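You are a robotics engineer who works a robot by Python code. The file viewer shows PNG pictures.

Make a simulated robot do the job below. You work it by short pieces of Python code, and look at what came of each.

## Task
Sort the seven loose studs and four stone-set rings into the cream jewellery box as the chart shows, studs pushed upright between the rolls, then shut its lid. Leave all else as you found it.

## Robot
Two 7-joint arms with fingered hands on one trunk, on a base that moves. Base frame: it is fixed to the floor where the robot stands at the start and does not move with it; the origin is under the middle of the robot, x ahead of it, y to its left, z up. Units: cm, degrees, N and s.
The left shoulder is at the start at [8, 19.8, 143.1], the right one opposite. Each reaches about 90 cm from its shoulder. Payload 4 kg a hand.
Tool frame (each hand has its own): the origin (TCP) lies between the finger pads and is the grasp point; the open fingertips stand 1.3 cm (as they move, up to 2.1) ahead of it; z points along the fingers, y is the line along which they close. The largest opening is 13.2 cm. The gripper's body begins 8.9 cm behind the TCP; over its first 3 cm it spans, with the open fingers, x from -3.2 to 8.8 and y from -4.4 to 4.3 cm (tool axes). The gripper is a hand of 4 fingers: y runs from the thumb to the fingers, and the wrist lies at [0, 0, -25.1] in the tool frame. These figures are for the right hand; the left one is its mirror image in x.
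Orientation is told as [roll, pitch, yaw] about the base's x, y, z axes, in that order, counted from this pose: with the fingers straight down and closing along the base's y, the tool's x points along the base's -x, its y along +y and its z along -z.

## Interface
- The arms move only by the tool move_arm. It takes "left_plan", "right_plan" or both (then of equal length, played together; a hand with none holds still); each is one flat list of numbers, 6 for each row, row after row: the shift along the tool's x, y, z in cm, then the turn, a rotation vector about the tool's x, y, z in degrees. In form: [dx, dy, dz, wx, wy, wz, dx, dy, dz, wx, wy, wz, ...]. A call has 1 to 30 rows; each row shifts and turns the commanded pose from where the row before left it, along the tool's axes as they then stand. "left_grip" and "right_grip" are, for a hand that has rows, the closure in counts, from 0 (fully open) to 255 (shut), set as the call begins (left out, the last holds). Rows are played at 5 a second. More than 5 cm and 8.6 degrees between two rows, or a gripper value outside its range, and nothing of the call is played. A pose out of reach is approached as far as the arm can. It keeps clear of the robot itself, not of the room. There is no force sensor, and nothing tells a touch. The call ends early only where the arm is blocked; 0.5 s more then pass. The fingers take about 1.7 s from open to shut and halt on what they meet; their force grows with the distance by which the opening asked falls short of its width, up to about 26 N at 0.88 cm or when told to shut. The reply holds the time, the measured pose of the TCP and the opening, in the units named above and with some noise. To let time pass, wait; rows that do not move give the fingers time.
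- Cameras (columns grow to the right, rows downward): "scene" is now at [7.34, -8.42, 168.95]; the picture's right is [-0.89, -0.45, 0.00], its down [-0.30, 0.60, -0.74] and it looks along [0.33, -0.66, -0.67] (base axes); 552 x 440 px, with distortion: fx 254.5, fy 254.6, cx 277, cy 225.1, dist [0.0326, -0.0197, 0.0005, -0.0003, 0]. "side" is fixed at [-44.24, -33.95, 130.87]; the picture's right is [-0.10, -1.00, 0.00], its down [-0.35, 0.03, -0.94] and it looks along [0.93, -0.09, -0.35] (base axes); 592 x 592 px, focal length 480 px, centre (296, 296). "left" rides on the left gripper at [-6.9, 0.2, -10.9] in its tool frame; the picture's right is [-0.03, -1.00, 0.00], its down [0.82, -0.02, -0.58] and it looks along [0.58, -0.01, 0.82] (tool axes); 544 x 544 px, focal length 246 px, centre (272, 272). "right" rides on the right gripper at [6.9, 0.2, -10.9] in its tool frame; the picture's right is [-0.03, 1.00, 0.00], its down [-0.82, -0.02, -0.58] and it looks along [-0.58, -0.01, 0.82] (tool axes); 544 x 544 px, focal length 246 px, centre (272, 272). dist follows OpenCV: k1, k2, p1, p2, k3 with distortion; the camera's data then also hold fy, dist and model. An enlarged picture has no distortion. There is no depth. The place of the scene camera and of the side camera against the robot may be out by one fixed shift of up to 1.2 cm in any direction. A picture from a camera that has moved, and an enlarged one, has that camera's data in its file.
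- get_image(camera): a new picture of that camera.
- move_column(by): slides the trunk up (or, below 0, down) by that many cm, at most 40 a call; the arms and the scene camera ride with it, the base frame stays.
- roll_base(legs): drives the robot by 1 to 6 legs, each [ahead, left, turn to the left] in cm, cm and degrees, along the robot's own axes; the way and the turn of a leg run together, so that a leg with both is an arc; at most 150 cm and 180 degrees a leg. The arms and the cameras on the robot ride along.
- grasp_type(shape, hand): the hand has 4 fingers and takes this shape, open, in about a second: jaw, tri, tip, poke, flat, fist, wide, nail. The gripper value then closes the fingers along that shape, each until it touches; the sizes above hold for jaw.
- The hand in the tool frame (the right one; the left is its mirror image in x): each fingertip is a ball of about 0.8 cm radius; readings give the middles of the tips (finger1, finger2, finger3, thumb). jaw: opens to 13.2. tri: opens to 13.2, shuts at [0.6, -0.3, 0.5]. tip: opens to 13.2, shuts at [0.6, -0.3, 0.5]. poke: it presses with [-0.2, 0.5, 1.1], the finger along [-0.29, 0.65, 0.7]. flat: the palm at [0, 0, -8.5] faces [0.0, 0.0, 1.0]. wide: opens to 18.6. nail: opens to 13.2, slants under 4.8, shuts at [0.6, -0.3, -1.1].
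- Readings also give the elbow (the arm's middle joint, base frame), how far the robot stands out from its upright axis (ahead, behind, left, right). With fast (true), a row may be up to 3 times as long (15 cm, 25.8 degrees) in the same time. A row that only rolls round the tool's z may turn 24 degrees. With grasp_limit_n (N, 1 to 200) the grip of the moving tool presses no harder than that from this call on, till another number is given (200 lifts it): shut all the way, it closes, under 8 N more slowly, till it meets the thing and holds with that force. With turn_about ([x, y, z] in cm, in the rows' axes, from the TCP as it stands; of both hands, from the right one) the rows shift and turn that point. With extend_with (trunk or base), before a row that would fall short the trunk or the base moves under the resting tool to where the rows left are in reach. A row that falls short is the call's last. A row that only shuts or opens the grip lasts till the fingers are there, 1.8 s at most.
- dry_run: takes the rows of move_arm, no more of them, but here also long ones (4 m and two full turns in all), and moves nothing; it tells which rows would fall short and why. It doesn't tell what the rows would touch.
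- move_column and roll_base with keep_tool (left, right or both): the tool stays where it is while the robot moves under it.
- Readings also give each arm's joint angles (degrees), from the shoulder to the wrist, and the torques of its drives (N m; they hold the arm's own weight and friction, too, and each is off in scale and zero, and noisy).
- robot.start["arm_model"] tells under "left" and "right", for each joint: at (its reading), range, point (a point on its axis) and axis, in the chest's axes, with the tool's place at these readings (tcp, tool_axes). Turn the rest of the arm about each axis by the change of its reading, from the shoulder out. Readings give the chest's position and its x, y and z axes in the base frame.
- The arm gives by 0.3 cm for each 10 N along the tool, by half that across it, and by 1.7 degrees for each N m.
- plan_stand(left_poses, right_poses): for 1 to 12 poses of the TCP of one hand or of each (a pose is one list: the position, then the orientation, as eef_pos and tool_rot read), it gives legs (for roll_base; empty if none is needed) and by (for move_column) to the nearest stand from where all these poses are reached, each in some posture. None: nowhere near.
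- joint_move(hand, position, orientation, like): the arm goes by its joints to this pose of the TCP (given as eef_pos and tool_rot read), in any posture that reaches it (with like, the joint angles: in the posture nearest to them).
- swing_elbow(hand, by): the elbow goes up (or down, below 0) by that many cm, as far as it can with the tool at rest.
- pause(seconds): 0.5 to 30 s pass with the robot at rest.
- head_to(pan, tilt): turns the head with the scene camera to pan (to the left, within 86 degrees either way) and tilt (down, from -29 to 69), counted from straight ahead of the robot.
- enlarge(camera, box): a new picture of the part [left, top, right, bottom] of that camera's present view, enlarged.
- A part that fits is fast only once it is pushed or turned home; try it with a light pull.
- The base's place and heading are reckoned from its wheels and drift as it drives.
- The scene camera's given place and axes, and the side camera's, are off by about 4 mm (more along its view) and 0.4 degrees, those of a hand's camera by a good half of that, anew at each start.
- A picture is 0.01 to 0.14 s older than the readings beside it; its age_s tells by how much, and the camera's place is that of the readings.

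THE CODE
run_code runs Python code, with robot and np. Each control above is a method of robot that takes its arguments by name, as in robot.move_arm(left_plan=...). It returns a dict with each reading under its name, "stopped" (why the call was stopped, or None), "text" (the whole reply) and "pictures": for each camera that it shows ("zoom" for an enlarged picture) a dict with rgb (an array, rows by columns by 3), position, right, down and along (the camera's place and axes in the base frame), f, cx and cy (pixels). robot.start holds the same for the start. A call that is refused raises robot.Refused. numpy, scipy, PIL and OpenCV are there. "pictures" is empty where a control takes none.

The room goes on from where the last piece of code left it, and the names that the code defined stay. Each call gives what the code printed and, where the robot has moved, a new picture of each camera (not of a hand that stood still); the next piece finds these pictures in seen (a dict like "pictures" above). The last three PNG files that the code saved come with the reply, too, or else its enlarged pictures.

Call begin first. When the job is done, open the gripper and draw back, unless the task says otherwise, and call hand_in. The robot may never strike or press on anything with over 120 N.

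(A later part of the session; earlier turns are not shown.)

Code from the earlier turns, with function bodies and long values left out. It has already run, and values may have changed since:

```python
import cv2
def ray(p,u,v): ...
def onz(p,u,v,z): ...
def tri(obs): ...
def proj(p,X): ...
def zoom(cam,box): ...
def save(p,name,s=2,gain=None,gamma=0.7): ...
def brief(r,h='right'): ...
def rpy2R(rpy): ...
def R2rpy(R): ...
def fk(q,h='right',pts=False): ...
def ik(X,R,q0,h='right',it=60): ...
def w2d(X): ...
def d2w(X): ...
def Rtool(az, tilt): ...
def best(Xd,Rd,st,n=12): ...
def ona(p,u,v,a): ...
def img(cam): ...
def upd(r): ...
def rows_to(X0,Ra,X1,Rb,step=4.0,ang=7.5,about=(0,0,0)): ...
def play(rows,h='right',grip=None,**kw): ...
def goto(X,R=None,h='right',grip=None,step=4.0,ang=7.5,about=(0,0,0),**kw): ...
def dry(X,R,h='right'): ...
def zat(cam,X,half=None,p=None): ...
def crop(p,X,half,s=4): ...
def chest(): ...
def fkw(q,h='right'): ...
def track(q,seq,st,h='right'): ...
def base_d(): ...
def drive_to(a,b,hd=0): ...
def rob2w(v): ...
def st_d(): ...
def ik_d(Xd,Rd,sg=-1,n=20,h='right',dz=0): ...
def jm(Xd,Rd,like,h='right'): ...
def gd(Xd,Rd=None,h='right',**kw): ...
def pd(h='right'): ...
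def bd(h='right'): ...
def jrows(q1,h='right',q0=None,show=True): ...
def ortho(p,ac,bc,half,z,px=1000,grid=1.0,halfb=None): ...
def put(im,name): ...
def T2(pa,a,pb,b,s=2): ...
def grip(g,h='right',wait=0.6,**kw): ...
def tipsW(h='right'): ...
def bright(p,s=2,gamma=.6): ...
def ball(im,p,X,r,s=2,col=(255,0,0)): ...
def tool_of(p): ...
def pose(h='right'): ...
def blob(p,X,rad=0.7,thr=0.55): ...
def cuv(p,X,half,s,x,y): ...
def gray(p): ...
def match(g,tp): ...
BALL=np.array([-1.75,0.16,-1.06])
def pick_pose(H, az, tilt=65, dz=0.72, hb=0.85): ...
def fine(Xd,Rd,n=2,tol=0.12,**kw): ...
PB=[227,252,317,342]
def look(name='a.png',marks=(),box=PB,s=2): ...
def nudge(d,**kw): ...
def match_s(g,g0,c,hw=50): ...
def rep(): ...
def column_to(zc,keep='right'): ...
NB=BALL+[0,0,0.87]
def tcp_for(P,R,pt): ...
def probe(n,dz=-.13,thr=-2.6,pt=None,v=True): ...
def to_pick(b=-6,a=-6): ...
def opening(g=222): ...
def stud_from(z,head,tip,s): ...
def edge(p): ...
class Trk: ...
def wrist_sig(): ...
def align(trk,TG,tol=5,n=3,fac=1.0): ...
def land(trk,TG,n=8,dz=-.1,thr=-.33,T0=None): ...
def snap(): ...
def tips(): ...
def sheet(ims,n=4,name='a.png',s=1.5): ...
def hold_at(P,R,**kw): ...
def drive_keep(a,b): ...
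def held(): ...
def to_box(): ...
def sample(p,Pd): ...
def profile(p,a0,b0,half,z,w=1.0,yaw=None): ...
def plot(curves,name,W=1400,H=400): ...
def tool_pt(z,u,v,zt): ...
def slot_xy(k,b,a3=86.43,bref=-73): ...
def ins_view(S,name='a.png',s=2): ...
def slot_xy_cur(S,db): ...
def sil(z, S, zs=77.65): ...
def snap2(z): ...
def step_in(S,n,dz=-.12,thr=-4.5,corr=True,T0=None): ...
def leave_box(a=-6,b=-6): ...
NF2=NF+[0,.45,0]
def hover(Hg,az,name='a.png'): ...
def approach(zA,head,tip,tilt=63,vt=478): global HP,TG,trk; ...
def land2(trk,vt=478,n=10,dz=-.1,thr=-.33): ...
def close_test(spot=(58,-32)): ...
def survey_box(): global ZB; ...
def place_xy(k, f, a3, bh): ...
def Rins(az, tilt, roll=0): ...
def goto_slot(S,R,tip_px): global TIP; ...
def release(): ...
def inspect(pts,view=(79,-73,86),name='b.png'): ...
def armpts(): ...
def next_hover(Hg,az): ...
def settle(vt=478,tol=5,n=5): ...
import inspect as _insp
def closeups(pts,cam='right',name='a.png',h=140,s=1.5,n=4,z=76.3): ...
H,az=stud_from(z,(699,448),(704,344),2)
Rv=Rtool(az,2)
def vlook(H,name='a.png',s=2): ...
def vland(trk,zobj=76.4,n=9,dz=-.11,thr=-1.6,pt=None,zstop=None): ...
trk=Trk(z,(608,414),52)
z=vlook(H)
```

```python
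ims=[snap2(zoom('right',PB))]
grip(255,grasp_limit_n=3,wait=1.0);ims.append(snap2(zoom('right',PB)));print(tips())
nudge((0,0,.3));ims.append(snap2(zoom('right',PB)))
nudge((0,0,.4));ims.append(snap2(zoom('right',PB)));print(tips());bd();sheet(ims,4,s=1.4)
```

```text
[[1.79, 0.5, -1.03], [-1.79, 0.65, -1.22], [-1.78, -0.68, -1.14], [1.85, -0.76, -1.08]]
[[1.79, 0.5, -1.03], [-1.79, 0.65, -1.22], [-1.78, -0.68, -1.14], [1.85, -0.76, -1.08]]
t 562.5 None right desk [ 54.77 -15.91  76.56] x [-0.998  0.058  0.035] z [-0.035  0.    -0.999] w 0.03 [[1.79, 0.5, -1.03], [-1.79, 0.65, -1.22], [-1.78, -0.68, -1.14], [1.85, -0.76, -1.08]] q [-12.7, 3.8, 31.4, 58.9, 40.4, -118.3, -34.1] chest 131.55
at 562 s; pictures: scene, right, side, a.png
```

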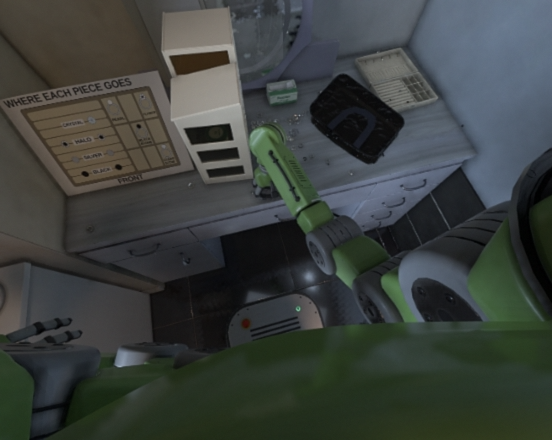

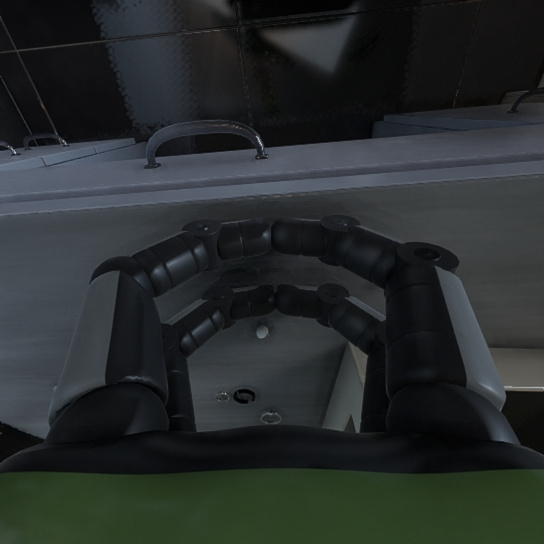

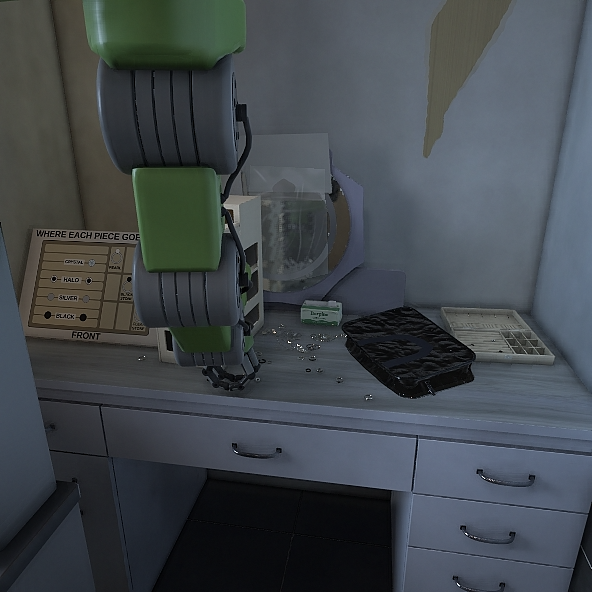

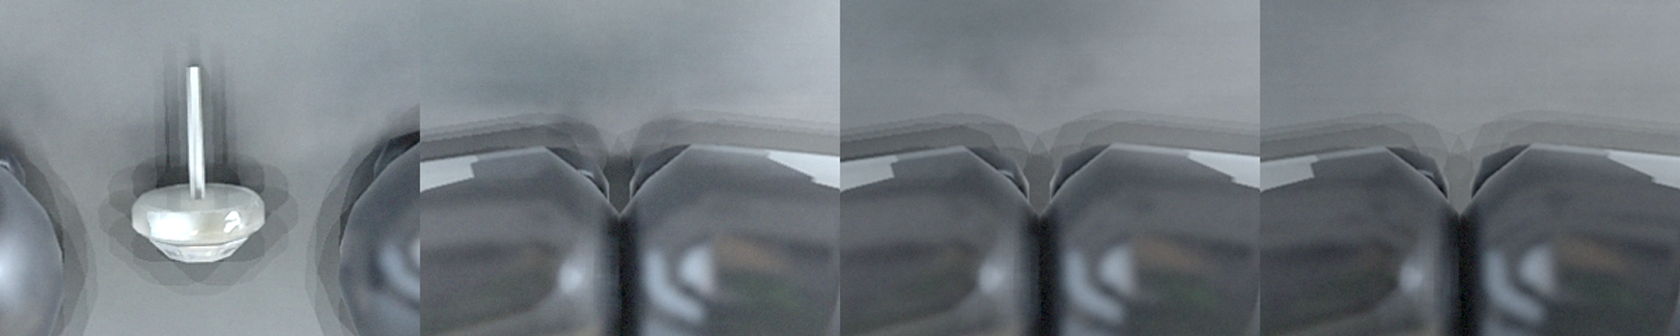

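```python
X,R=pd();gd(X+[0,0,3],R,step=1);gd(X+[-2,-3,14],R,step=3);grip(0,wait=.5)
P=img('right');put(bright(P,2),'a.png')
z=zoom('side',[190,335,390,435]);put(bright(z,2.5),'b.png')
```

```text
at 567 s; pictures: scene, right, side, a.png, b.png
```

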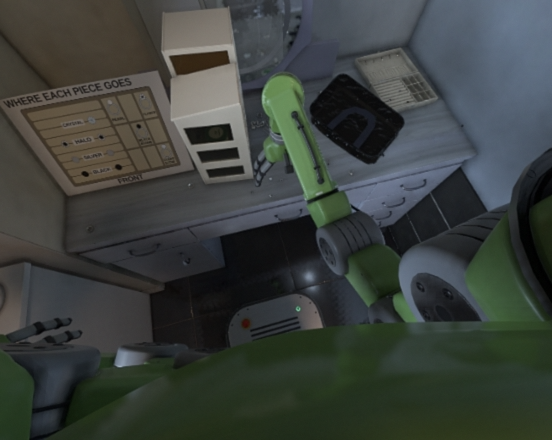

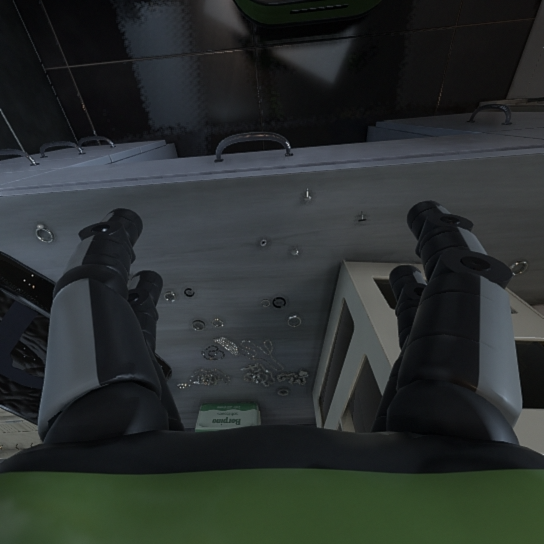

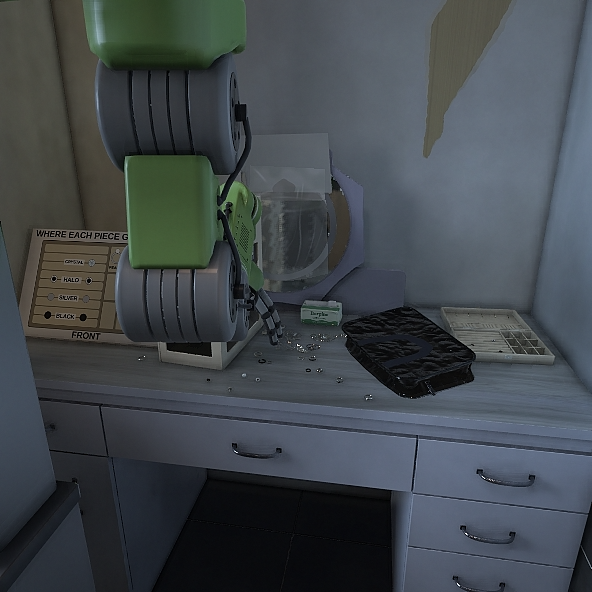

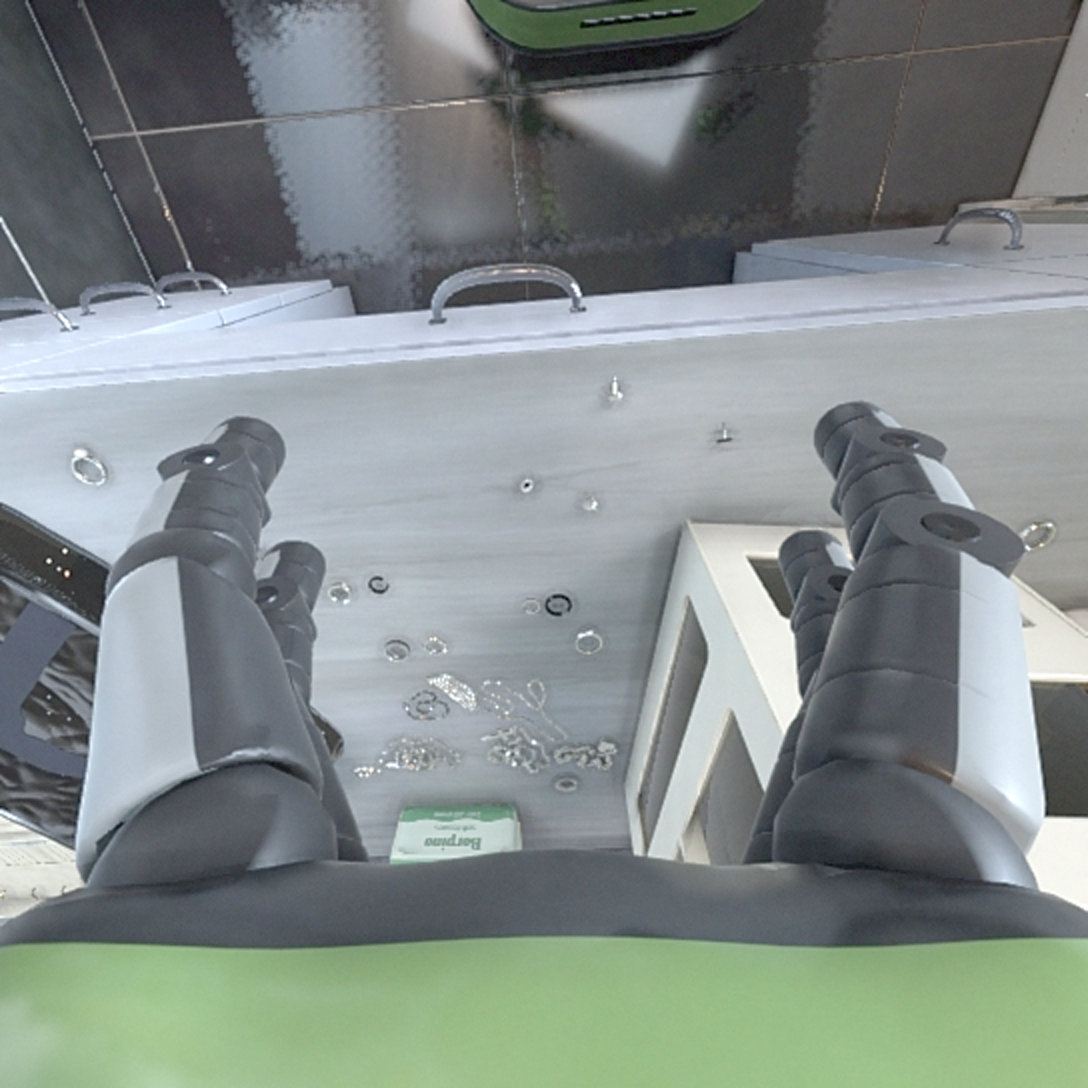

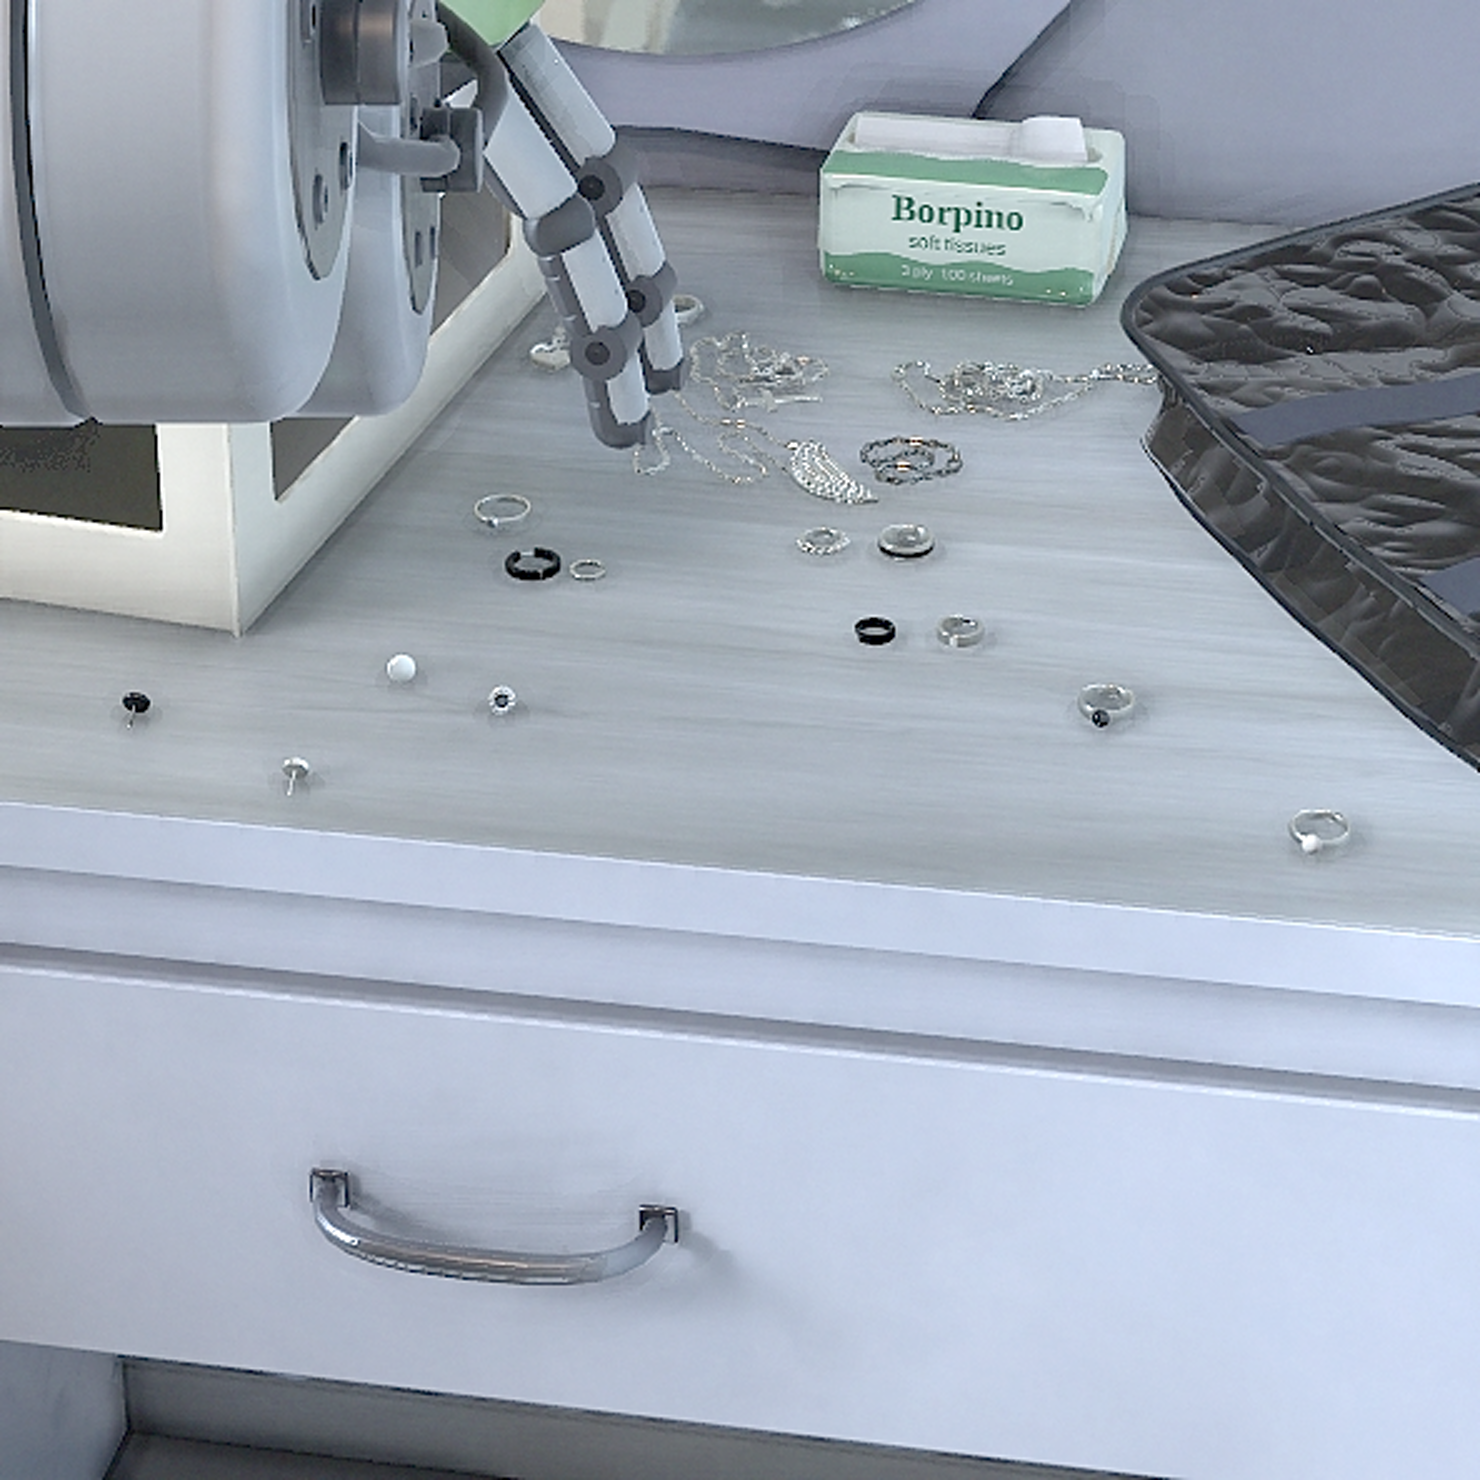

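```python
Pc=img('right');print('crystal',w2d(onz(Pc,307.5,197,76.4)),'black',w2d(onz(Pc,362,218.5,76.4)))
opening(222)
Rv=Rtool(180,-3)
gd((53.5,-14,84),Rv,step=3);gd((54.3,-9.9,80.5),Rv,step=1.5);bd();print(armpts().round(1)[-2:])
z=zoom('right',[227,205,317,295]);put(bright(z,2),'a.png')
```

```text
crystal [ 53.91748396 -15.31356174  76.4       ] black [56.71212364 -9.46675942 76.4       ]
t 572.5 None right desk [ 54.23 -10.03  80.59] x [-0.999 -0.002 -0.05 ] z [ 0.05   0.002 -0.999] w 1.71 [[1.78, 1.72, -1.03], [-1.82, 1.74, -1.06], [-1.75, -1.63, -1.09], [1.83, -1.65, -1.14]] q [-20.9, -0.5, 38.4, 62.7, 40.5, -120.9, -28.1] chest 131.6
[[ 53.   -9.9 105.8]
 [ 53.4  -9.9  98.8]]
at 572 s; pictures: scene, right, side, a.png
```

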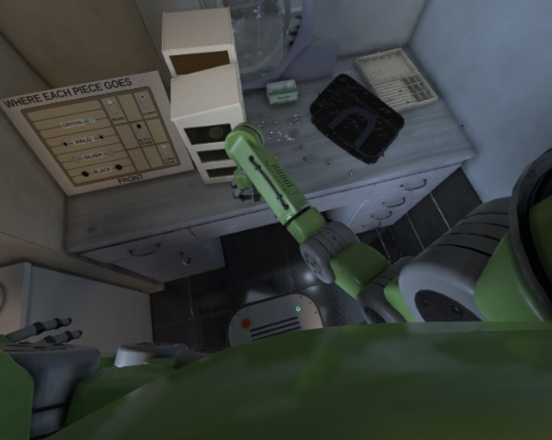

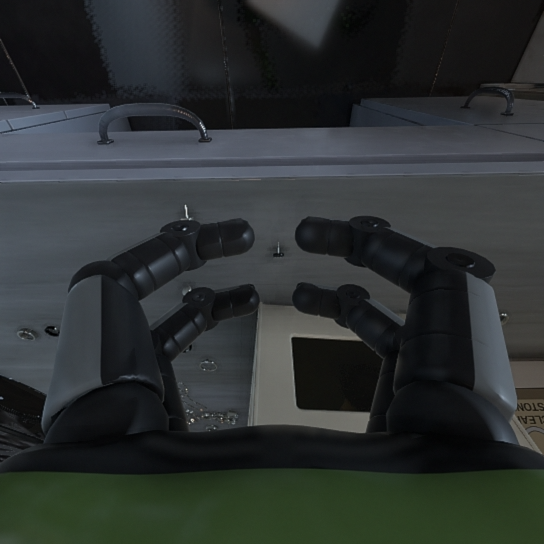

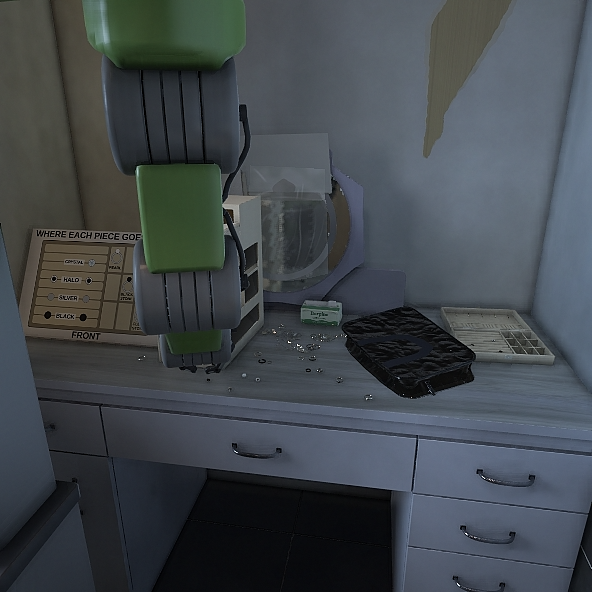

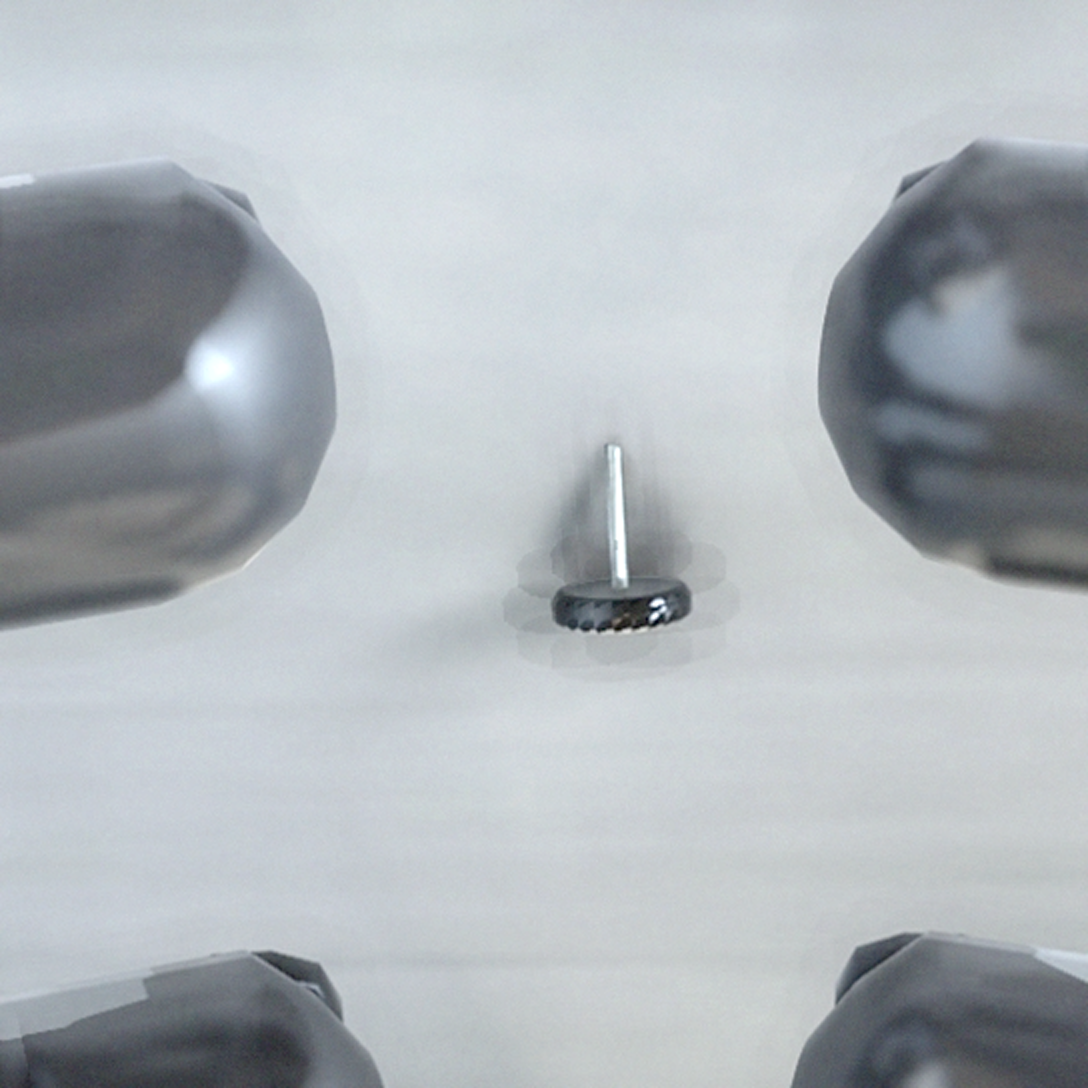

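```python
H,az=stud_from(z,(622,605),(613,447),2);zA=z
Rv=Rtool(az,-3);PT=BALL+[0.08,0,0]
fine(tcp_for((H[0],H[1],77.3),Rv,NB),Rv,step=1.5)
fine(tcp_for((H[0],H[1],76.6),Rv,NB),Rv,step=.5)
def refind(zA,head,H,hw=52):
    z=zoom('right',PB);Hw=d2w(H);s=((Hw-zA['position'])@zA['along'])/((Hw-z['position'])@z['along'])*z['f']/zA['f'];c=np.array(head)/2
    M=np.array([[s,0,hw-.5-s*(c[0]-.5)],[0,s,hw-.5-s*(c[1]-.5)]]);tp=cv2.warpAffine(edge(zA),M,(2*hw,2*hw))
    u,v=proj(z,Hw).round().astype(int);sub=edge(z)[v-90:v+90,u-90:u+90];uv,sc=match(sub,tp);uv=(uv+[u-90,v-90])*2
    print('found',uv.round(0),round(sc,2),'expected',2*u,2*v);return Trk(z,uv,hw)
trk=refind(zA,(622,605),H)
def vland(trk,zobj=76.4,n=9,dz=-.11,thr=-1.6,pt=None,zstop=None):
    pt=BALL if pt is None else pt
    Ts=[wrist_sig()]
    for i in range(n):
        z=zoom('right',PB);uv,s,sc=trk(z);X,R=tool_of(z);Hh=w2d(onz(z,uv[0]/2,uv[1]/2,zobj));B=w2d(X+R@pt);e=Hh[:2]-B[:2]
        nudge((*np.clip(e*.7,-.12,.12),dz))
        z=zoom('right',PB);uv,s,sc=trk(z);X,R=tool_of(z);Hh=w2d(onz(z,uv[0]/2,uv[1]/2,zobj));B=w2d(X+R@pt);N=w2d(X+R@NB);N2=w2d(X+R@NF2)
        d=wrist_sig()-np.median(Ts,axis=0);Ts.append(wrist_sig())
        print('nail z',N[2].round(2),N2[2].round(2),'e',(Hh[:2]-B[:2]).round(2),uv.round(0),round(s,4),round(sc,2),d.round(2),round(d[:3].sum(),1))
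        if d[:3].sum()<thr or (zstop and N[2]<zstop): return True
    return False
vland(trk,pt=PT,dz=-.09,zstop=75.95);z=vlook(H);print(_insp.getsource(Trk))
```

```text
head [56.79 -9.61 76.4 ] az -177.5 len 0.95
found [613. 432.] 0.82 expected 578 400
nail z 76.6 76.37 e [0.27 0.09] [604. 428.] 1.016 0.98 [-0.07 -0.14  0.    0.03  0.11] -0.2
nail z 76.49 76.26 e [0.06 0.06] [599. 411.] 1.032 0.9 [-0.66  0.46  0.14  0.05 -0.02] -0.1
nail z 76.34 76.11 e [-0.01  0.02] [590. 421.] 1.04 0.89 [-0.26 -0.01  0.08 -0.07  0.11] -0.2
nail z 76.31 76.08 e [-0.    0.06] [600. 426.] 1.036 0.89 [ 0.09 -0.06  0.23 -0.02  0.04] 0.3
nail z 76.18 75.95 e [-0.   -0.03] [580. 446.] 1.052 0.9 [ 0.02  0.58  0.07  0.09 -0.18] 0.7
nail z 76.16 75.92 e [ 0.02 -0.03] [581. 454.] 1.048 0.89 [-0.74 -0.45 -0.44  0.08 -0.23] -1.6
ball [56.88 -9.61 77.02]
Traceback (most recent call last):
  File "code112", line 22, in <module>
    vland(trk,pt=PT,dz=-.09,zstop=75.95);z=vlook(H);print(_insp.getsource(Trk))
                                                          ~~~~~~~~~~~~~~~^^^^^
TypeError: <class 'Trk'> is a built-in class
at 578 s; pictures: scene, right, side, a.png
```

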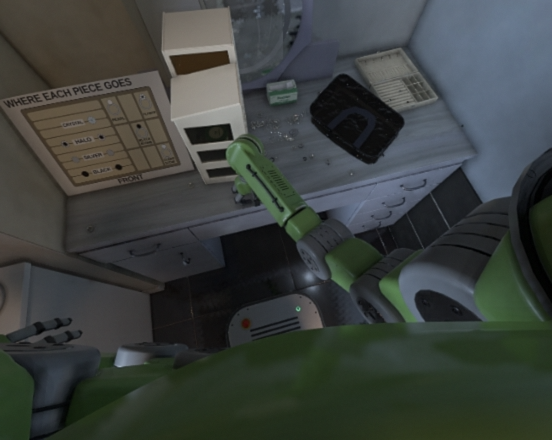

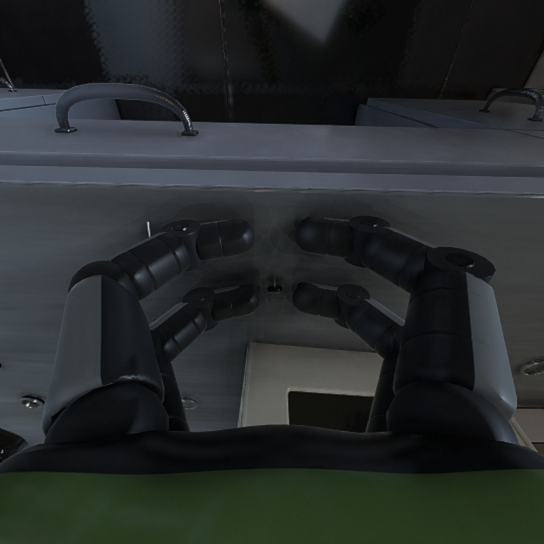

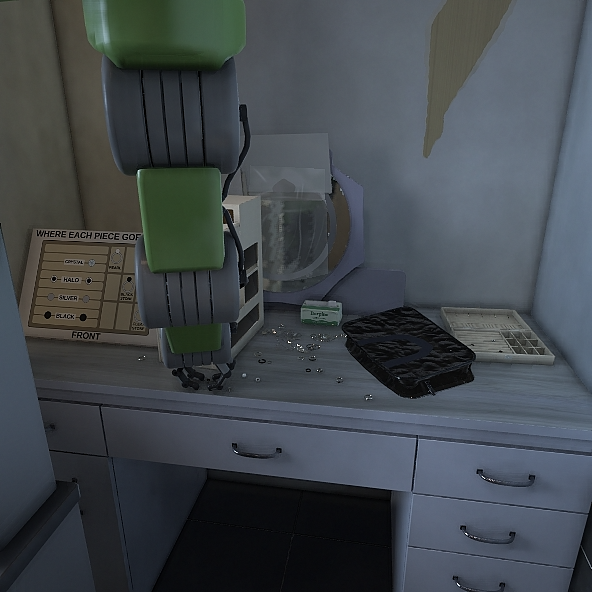

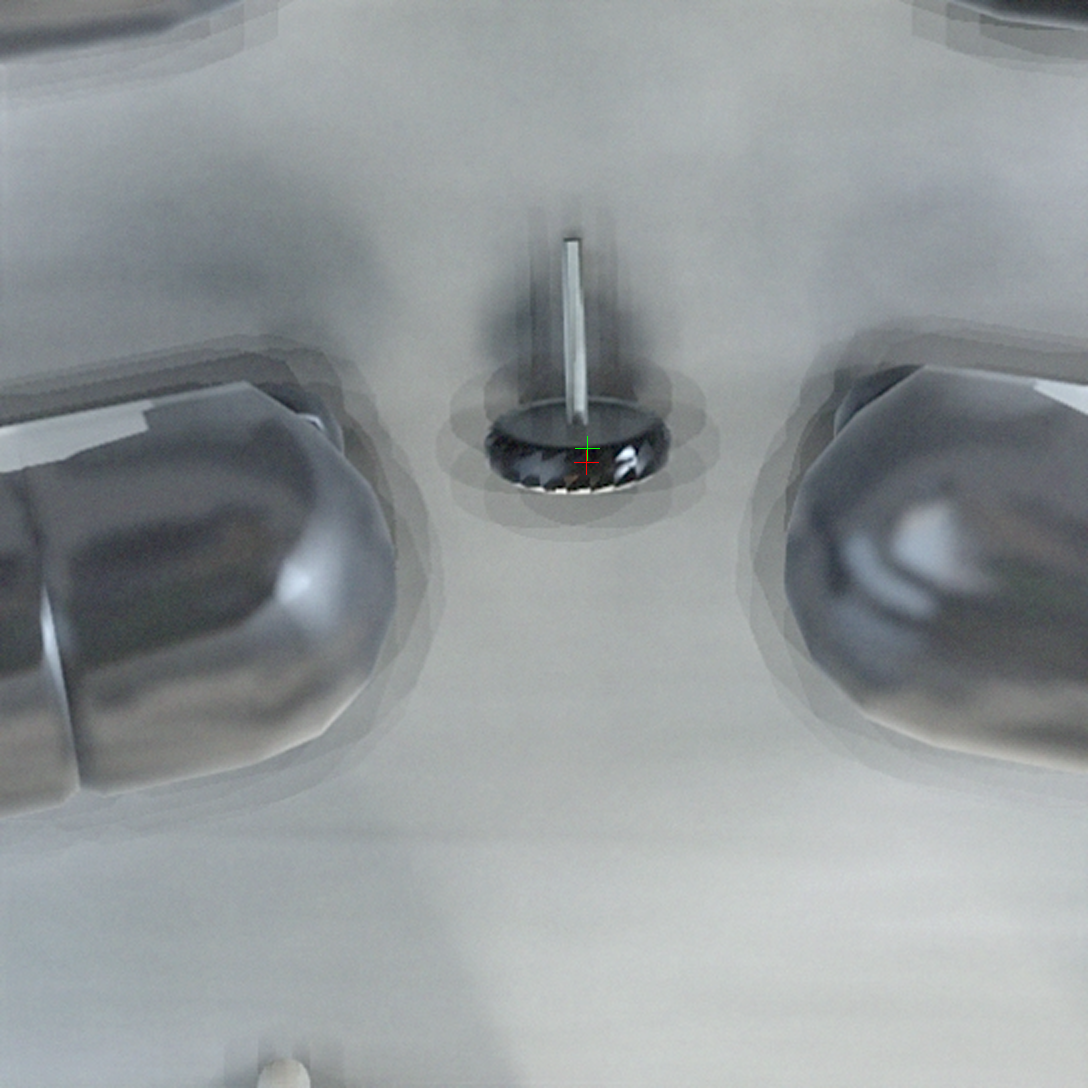

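```python
def vset(trk,zn,zobj,pt,n=6,tolz=.035,tol=.06):
    for i in range(n):
        z=zoom('right',PB);uv,s,sc=trk(z);X,R=tool_of(z);Hh=w2d(onz(z,uv[0]/2,uv[1]/2,zobj));B=w2d(X+R@pt);N=w2d(X+R@NB);e=Hh[:2]-B[:2]
        print('nail z',N[2].round(2),'e',e.round(2),uv.round(0),round(s,4),round(sc,2))
        if abs(N[2]-zn)<tolz and np.abs(e).max()<tol:return True
        nudge((*np.clip(e*.8,-.12,.12),np.clip((zn-N[2])*.8,-.15,.15)))
    return False
trk=Trk(zoom('right',PB),(578,446),52)
ok=vset(trk,76.35,76.35,NB+[0.08,0,0])
ims=[snap2(zoom('right',PB))]
if ok:
    for g in (243,249):
        grip(g,grasp_limit_n=4,wait=.6);ims.append(snap2(zoom('right',PB)));print(g,tips())
sheet(ims,3,s=1.8)
```

```text
nail z 76.16 e [-0.03 -0.03] [578. 446.] 1.0 1.0
nail z 76.16 e [-0.04  0.03] [591. 444.] 0.992 0.98
nail z 76.29 e [-0.06  0.1 ] [608. 420.] 0.996 0.98
nail z 76.39 e [ 0.06 -0.13] [556. 424.] 0.984 0.98
nail z 76.35 e [ 0.03 -0.02] [581. 426.] 0.988 0.99
243 [[1.79, 1.2, -1.12], [-1.86, 1.07, -1.09], [-1.75, -1.08, -1.11], [1.8, -1.14, -1.05]]
249 [[1.87, 0.92, -1.04], [-1.75, 1.0, -1.18], [-1.78, -1.02, -1.17], [1.77, -0.95, -1.08]]
at 584 s; pictures: scene, right, side, a.png
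```

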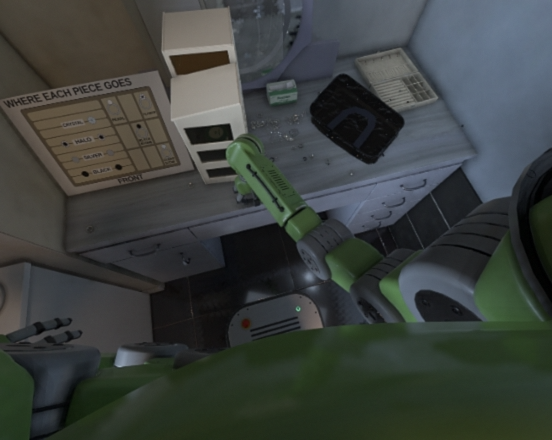

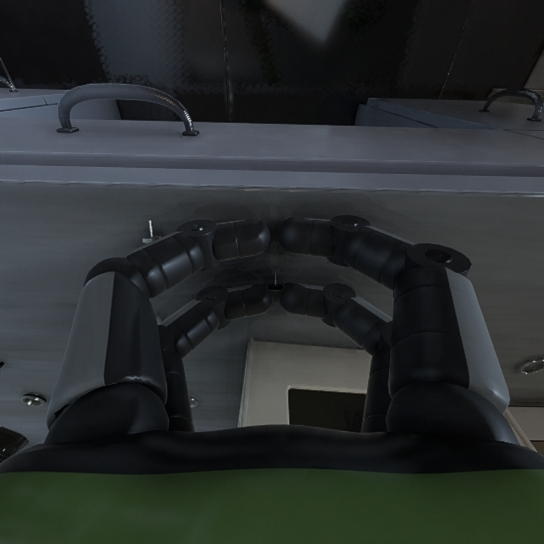

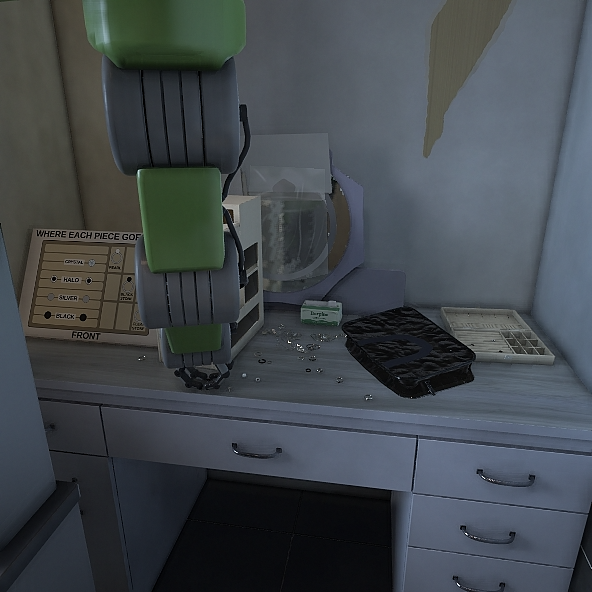

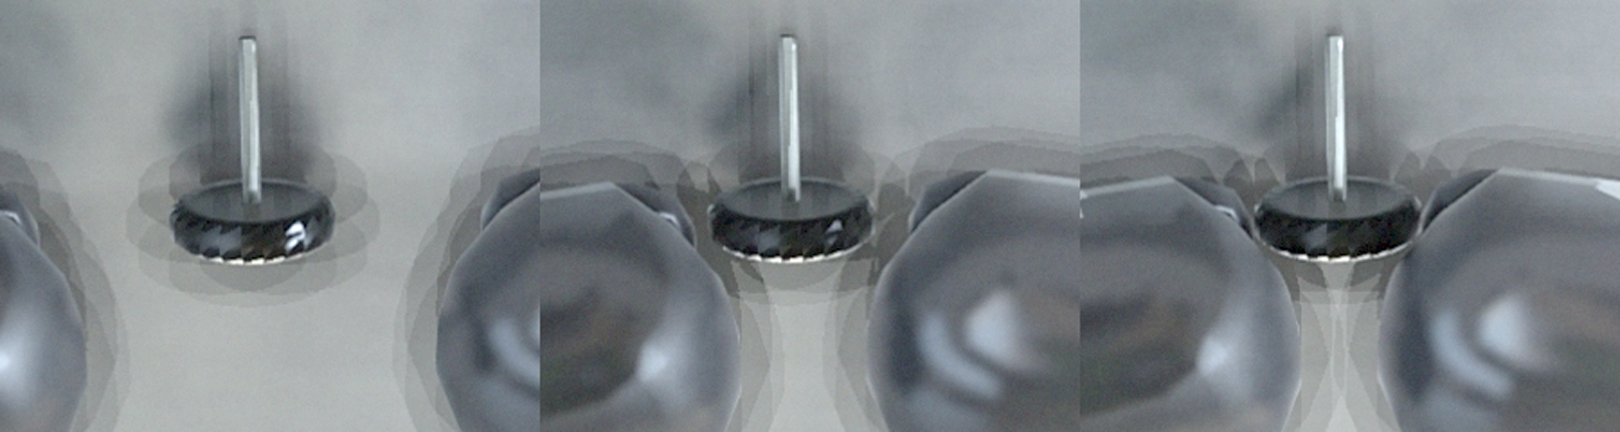

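```python
ims=[snap2(zoom('right',PB))]
nudge((0,0,.15));ims.append(snap2(zoom('right',PB)));print(tips())
nudge((0,0,.15));ims.append(snap2(zoom('right',PB)));print(tips());X,R=pd();print(X+R@NB)
sheet(ims,3,s=1.8)
```

```text
[[1.87, 0.92, -1.04], [-1.75, 1.0, -1.18], [-1.78, -1.02, -1.17], [1.77, -0.95, -1.08]]
[[1.87, 0.92, -1.04], [-1.75, 1.0, -1.18], [-1.78, -1.02, -1.17], [1.77, -0.95, -1.08]]
[57.06318877 -9.5200305  76.5679226 ]
at 585 s; pictures: scene, side, a.png
```

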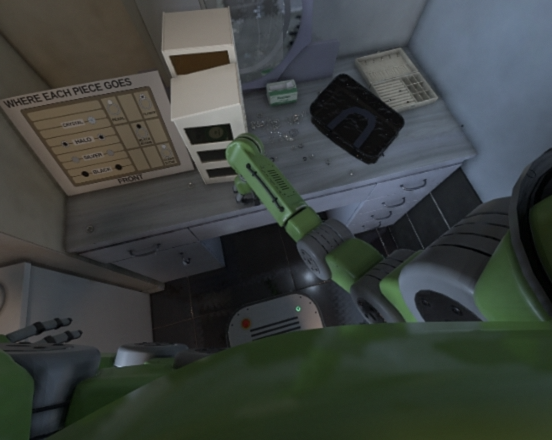

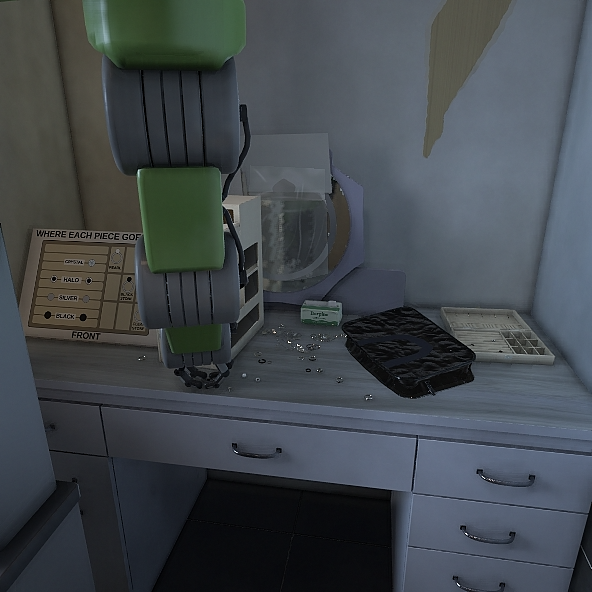

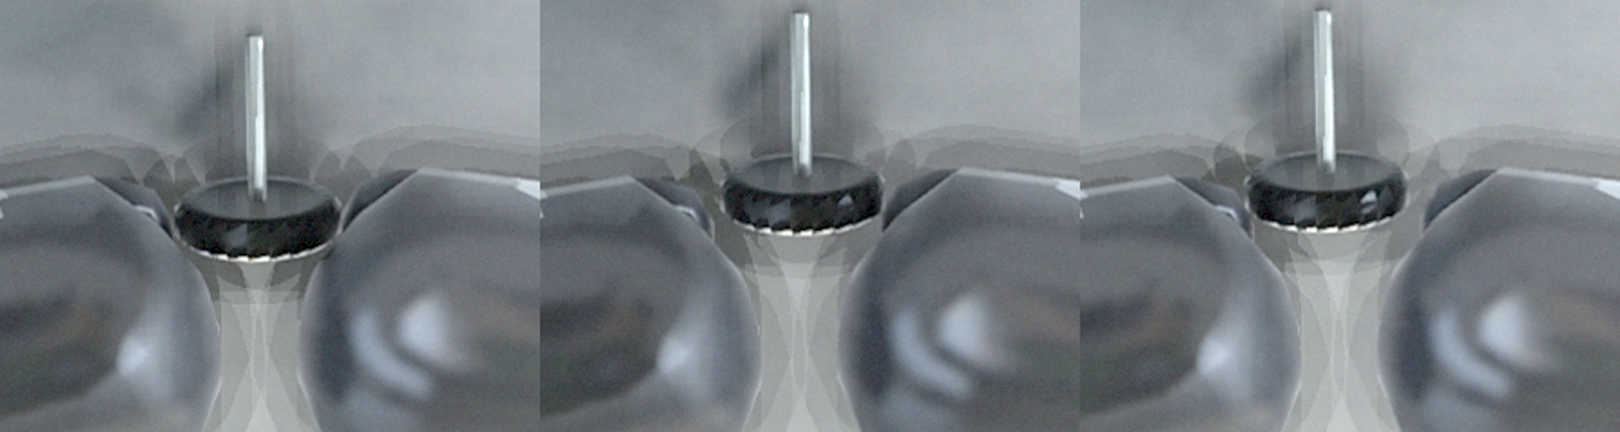

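```python
grip(228,grasp_limit_n=200,wait=.6)
ok=vset(trk,76.32,76.35,NB+[0.0,0,0],n=8,tol=.05)
ims=[snap2(zoom('right',PB))]
if ok:
    for g in (244,251):
        grip(g,grasp_limit_n=4,wait=.6);ims.append(snap2(zoom('right',PB)));print(g,tips())
sheet(ims,3,s=1.8)
```

```text
nail z 76.56 e [-0.06 -0.06] [573. 394.] 0.964 0.97
nail z 76.34 e [-0.03  0.05] [596. 431.] 0.964 0.94
244 [[1.74, 1.1, -1.18], [-1.82, 1.0, -1.06], [-1.83, -1.11, -1.09], [1.87, -1.08, -1.04]]
251 [[1.82, 0.62, -1.24], [-1.83, 0.83, -1.08], [-1.71, -0.97, -0.98], [1.83, -0.74, -1.15]]
at 590 s; pictures: scene, side, a.png
```

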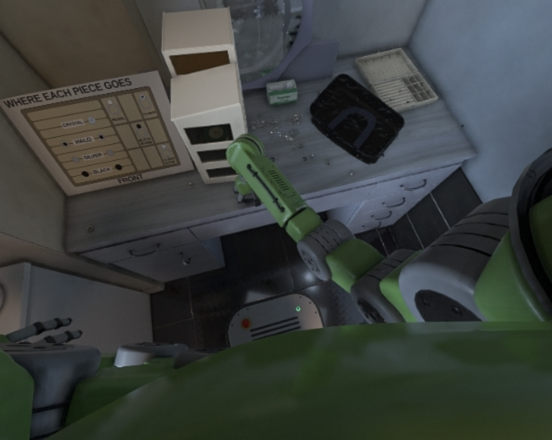

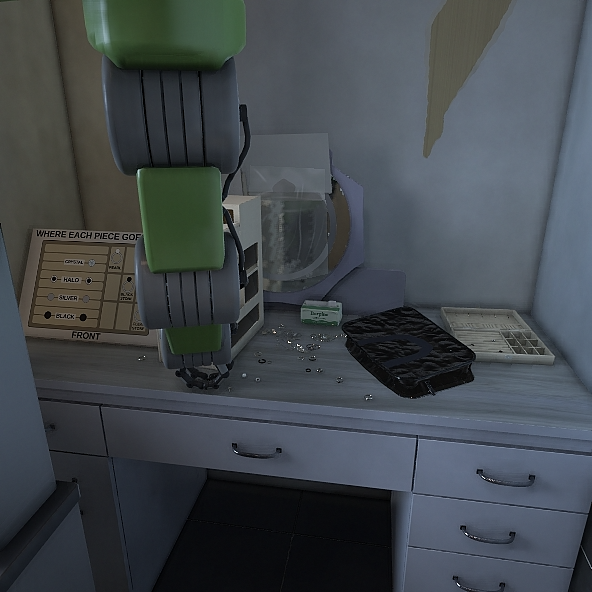

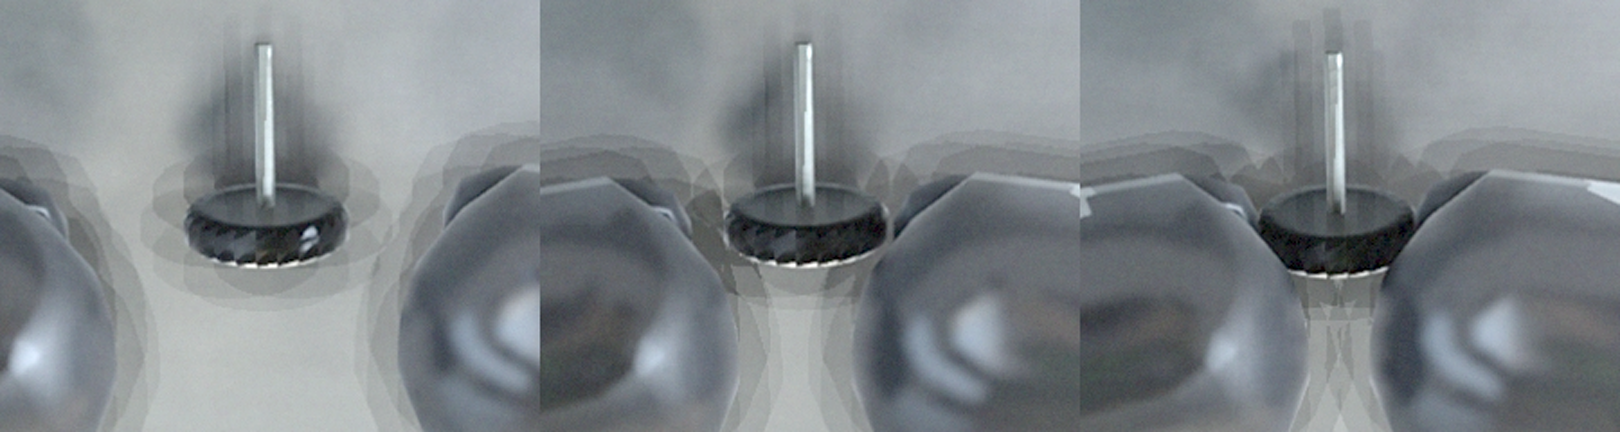

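```python
ims=[snap2(zoom('right',PB))]
nudge((0,0,.2));ims.append(snap2(zoom('right',PB)));print(tips())
nudge((0,0,.25));ims.append(snap2(zoom('right',PB)));print(tips());X,R=pd();print(X+R@NB)
sheet(ims,3,s=1.8)
```

```text
[[1.82, 0.62, -1.24], [-1.83, 0.83, -1.08], [-1.71, -0.97, -0.98], [1.83, -0.74, -1.15]]
[[1.82, 0.62, -1.24], [-1.83, 0.83, -1.08], [-1.71, -0.97, -0.98], [1.83, -0.74, -1.15]]
[57.00590816 -9.68292395 76.83065687]
at 591 s; pictures: scene, right, side, a.png
```

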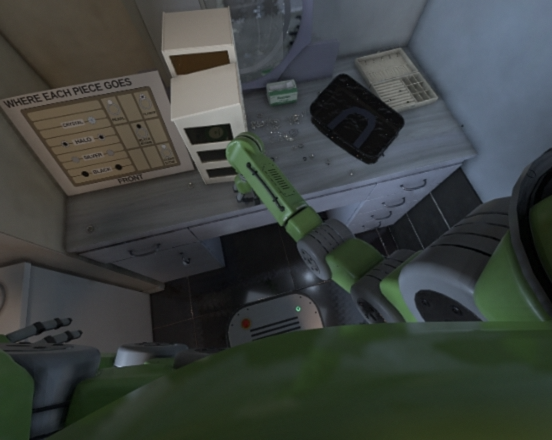

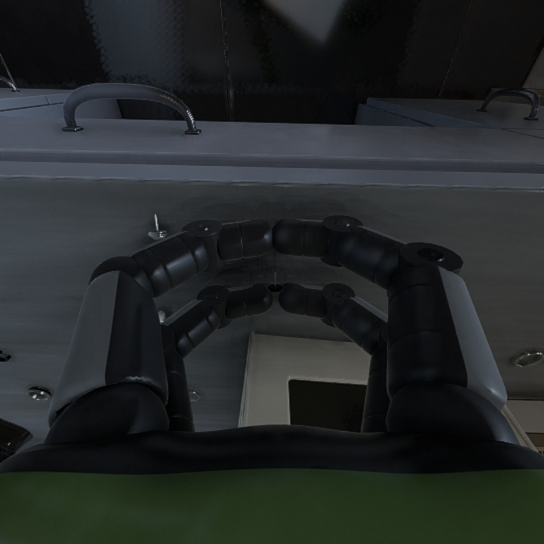

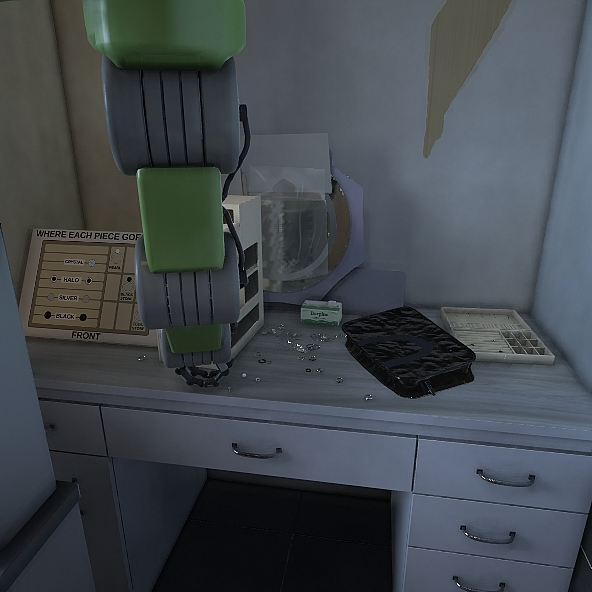

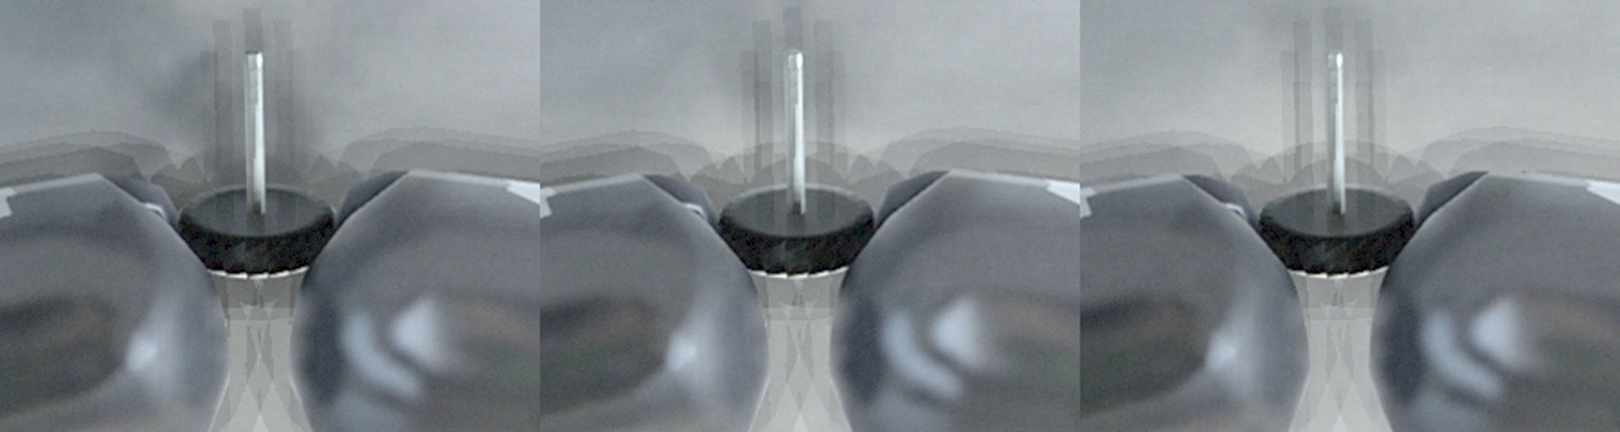

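```python
def turn_stud(spot,az_end=3,via=None):
    ims=[snap2(zoom('right',PB))]
    X,R=pd();N=X+R@NB;az0=np.degrees(np.arctan2(R[1,0],R[0,0]))%360
    if via is not None:
        gd(tcp_for((*via,N[2]),R,NB),R,step=.6,about=NB);N=np.array([*via,N[2]])
    gd(tcp_for((N[0],N[1],77.4),R,NB),R,step=.4)
    gd(tcp_for((*spot,77.4),R,NB),R,step=1.5);ims.append(snap2(zoom('right',PB)))
    if not held(): print('LOST');sheet(ims,4,s=1.4);return False
    for a in (az0-(az0-az_end)/2,az_end):
        Rn=Rtool(a,-3.5);gd(tcp_for((*spot,77.4),Rn,NB),Rn,about=NB,ang=6);ims.append(snap2(zoom('right',PB)))
    fine(tcp_for((*spot,76.75),Rn,NB),Rn,step=.4);ims.append(snap2(zoom('right',PB)));bd();sheet(ims,5,s=1.2);return held()
turn_stud((57.5,-33))
```

```text
t 604.6 None right desk [ 59.27 -32.65  76.37] x [ 0.996  0.049 -0.068] z [-0.068 -0.005 -0.998] w 0.1 [[1.82, 0.62, -1.24], [-1.83, 0.83, -1.08], [-1.71, -0.97, -0.98], [1.83, -0.74, -1.15]] q [8.1, 11.6, 42.5, 31.2, 33.7, -107.9, 113.5] chest 130.96
at 605 s; pictures: scene, right, side, a.png
```

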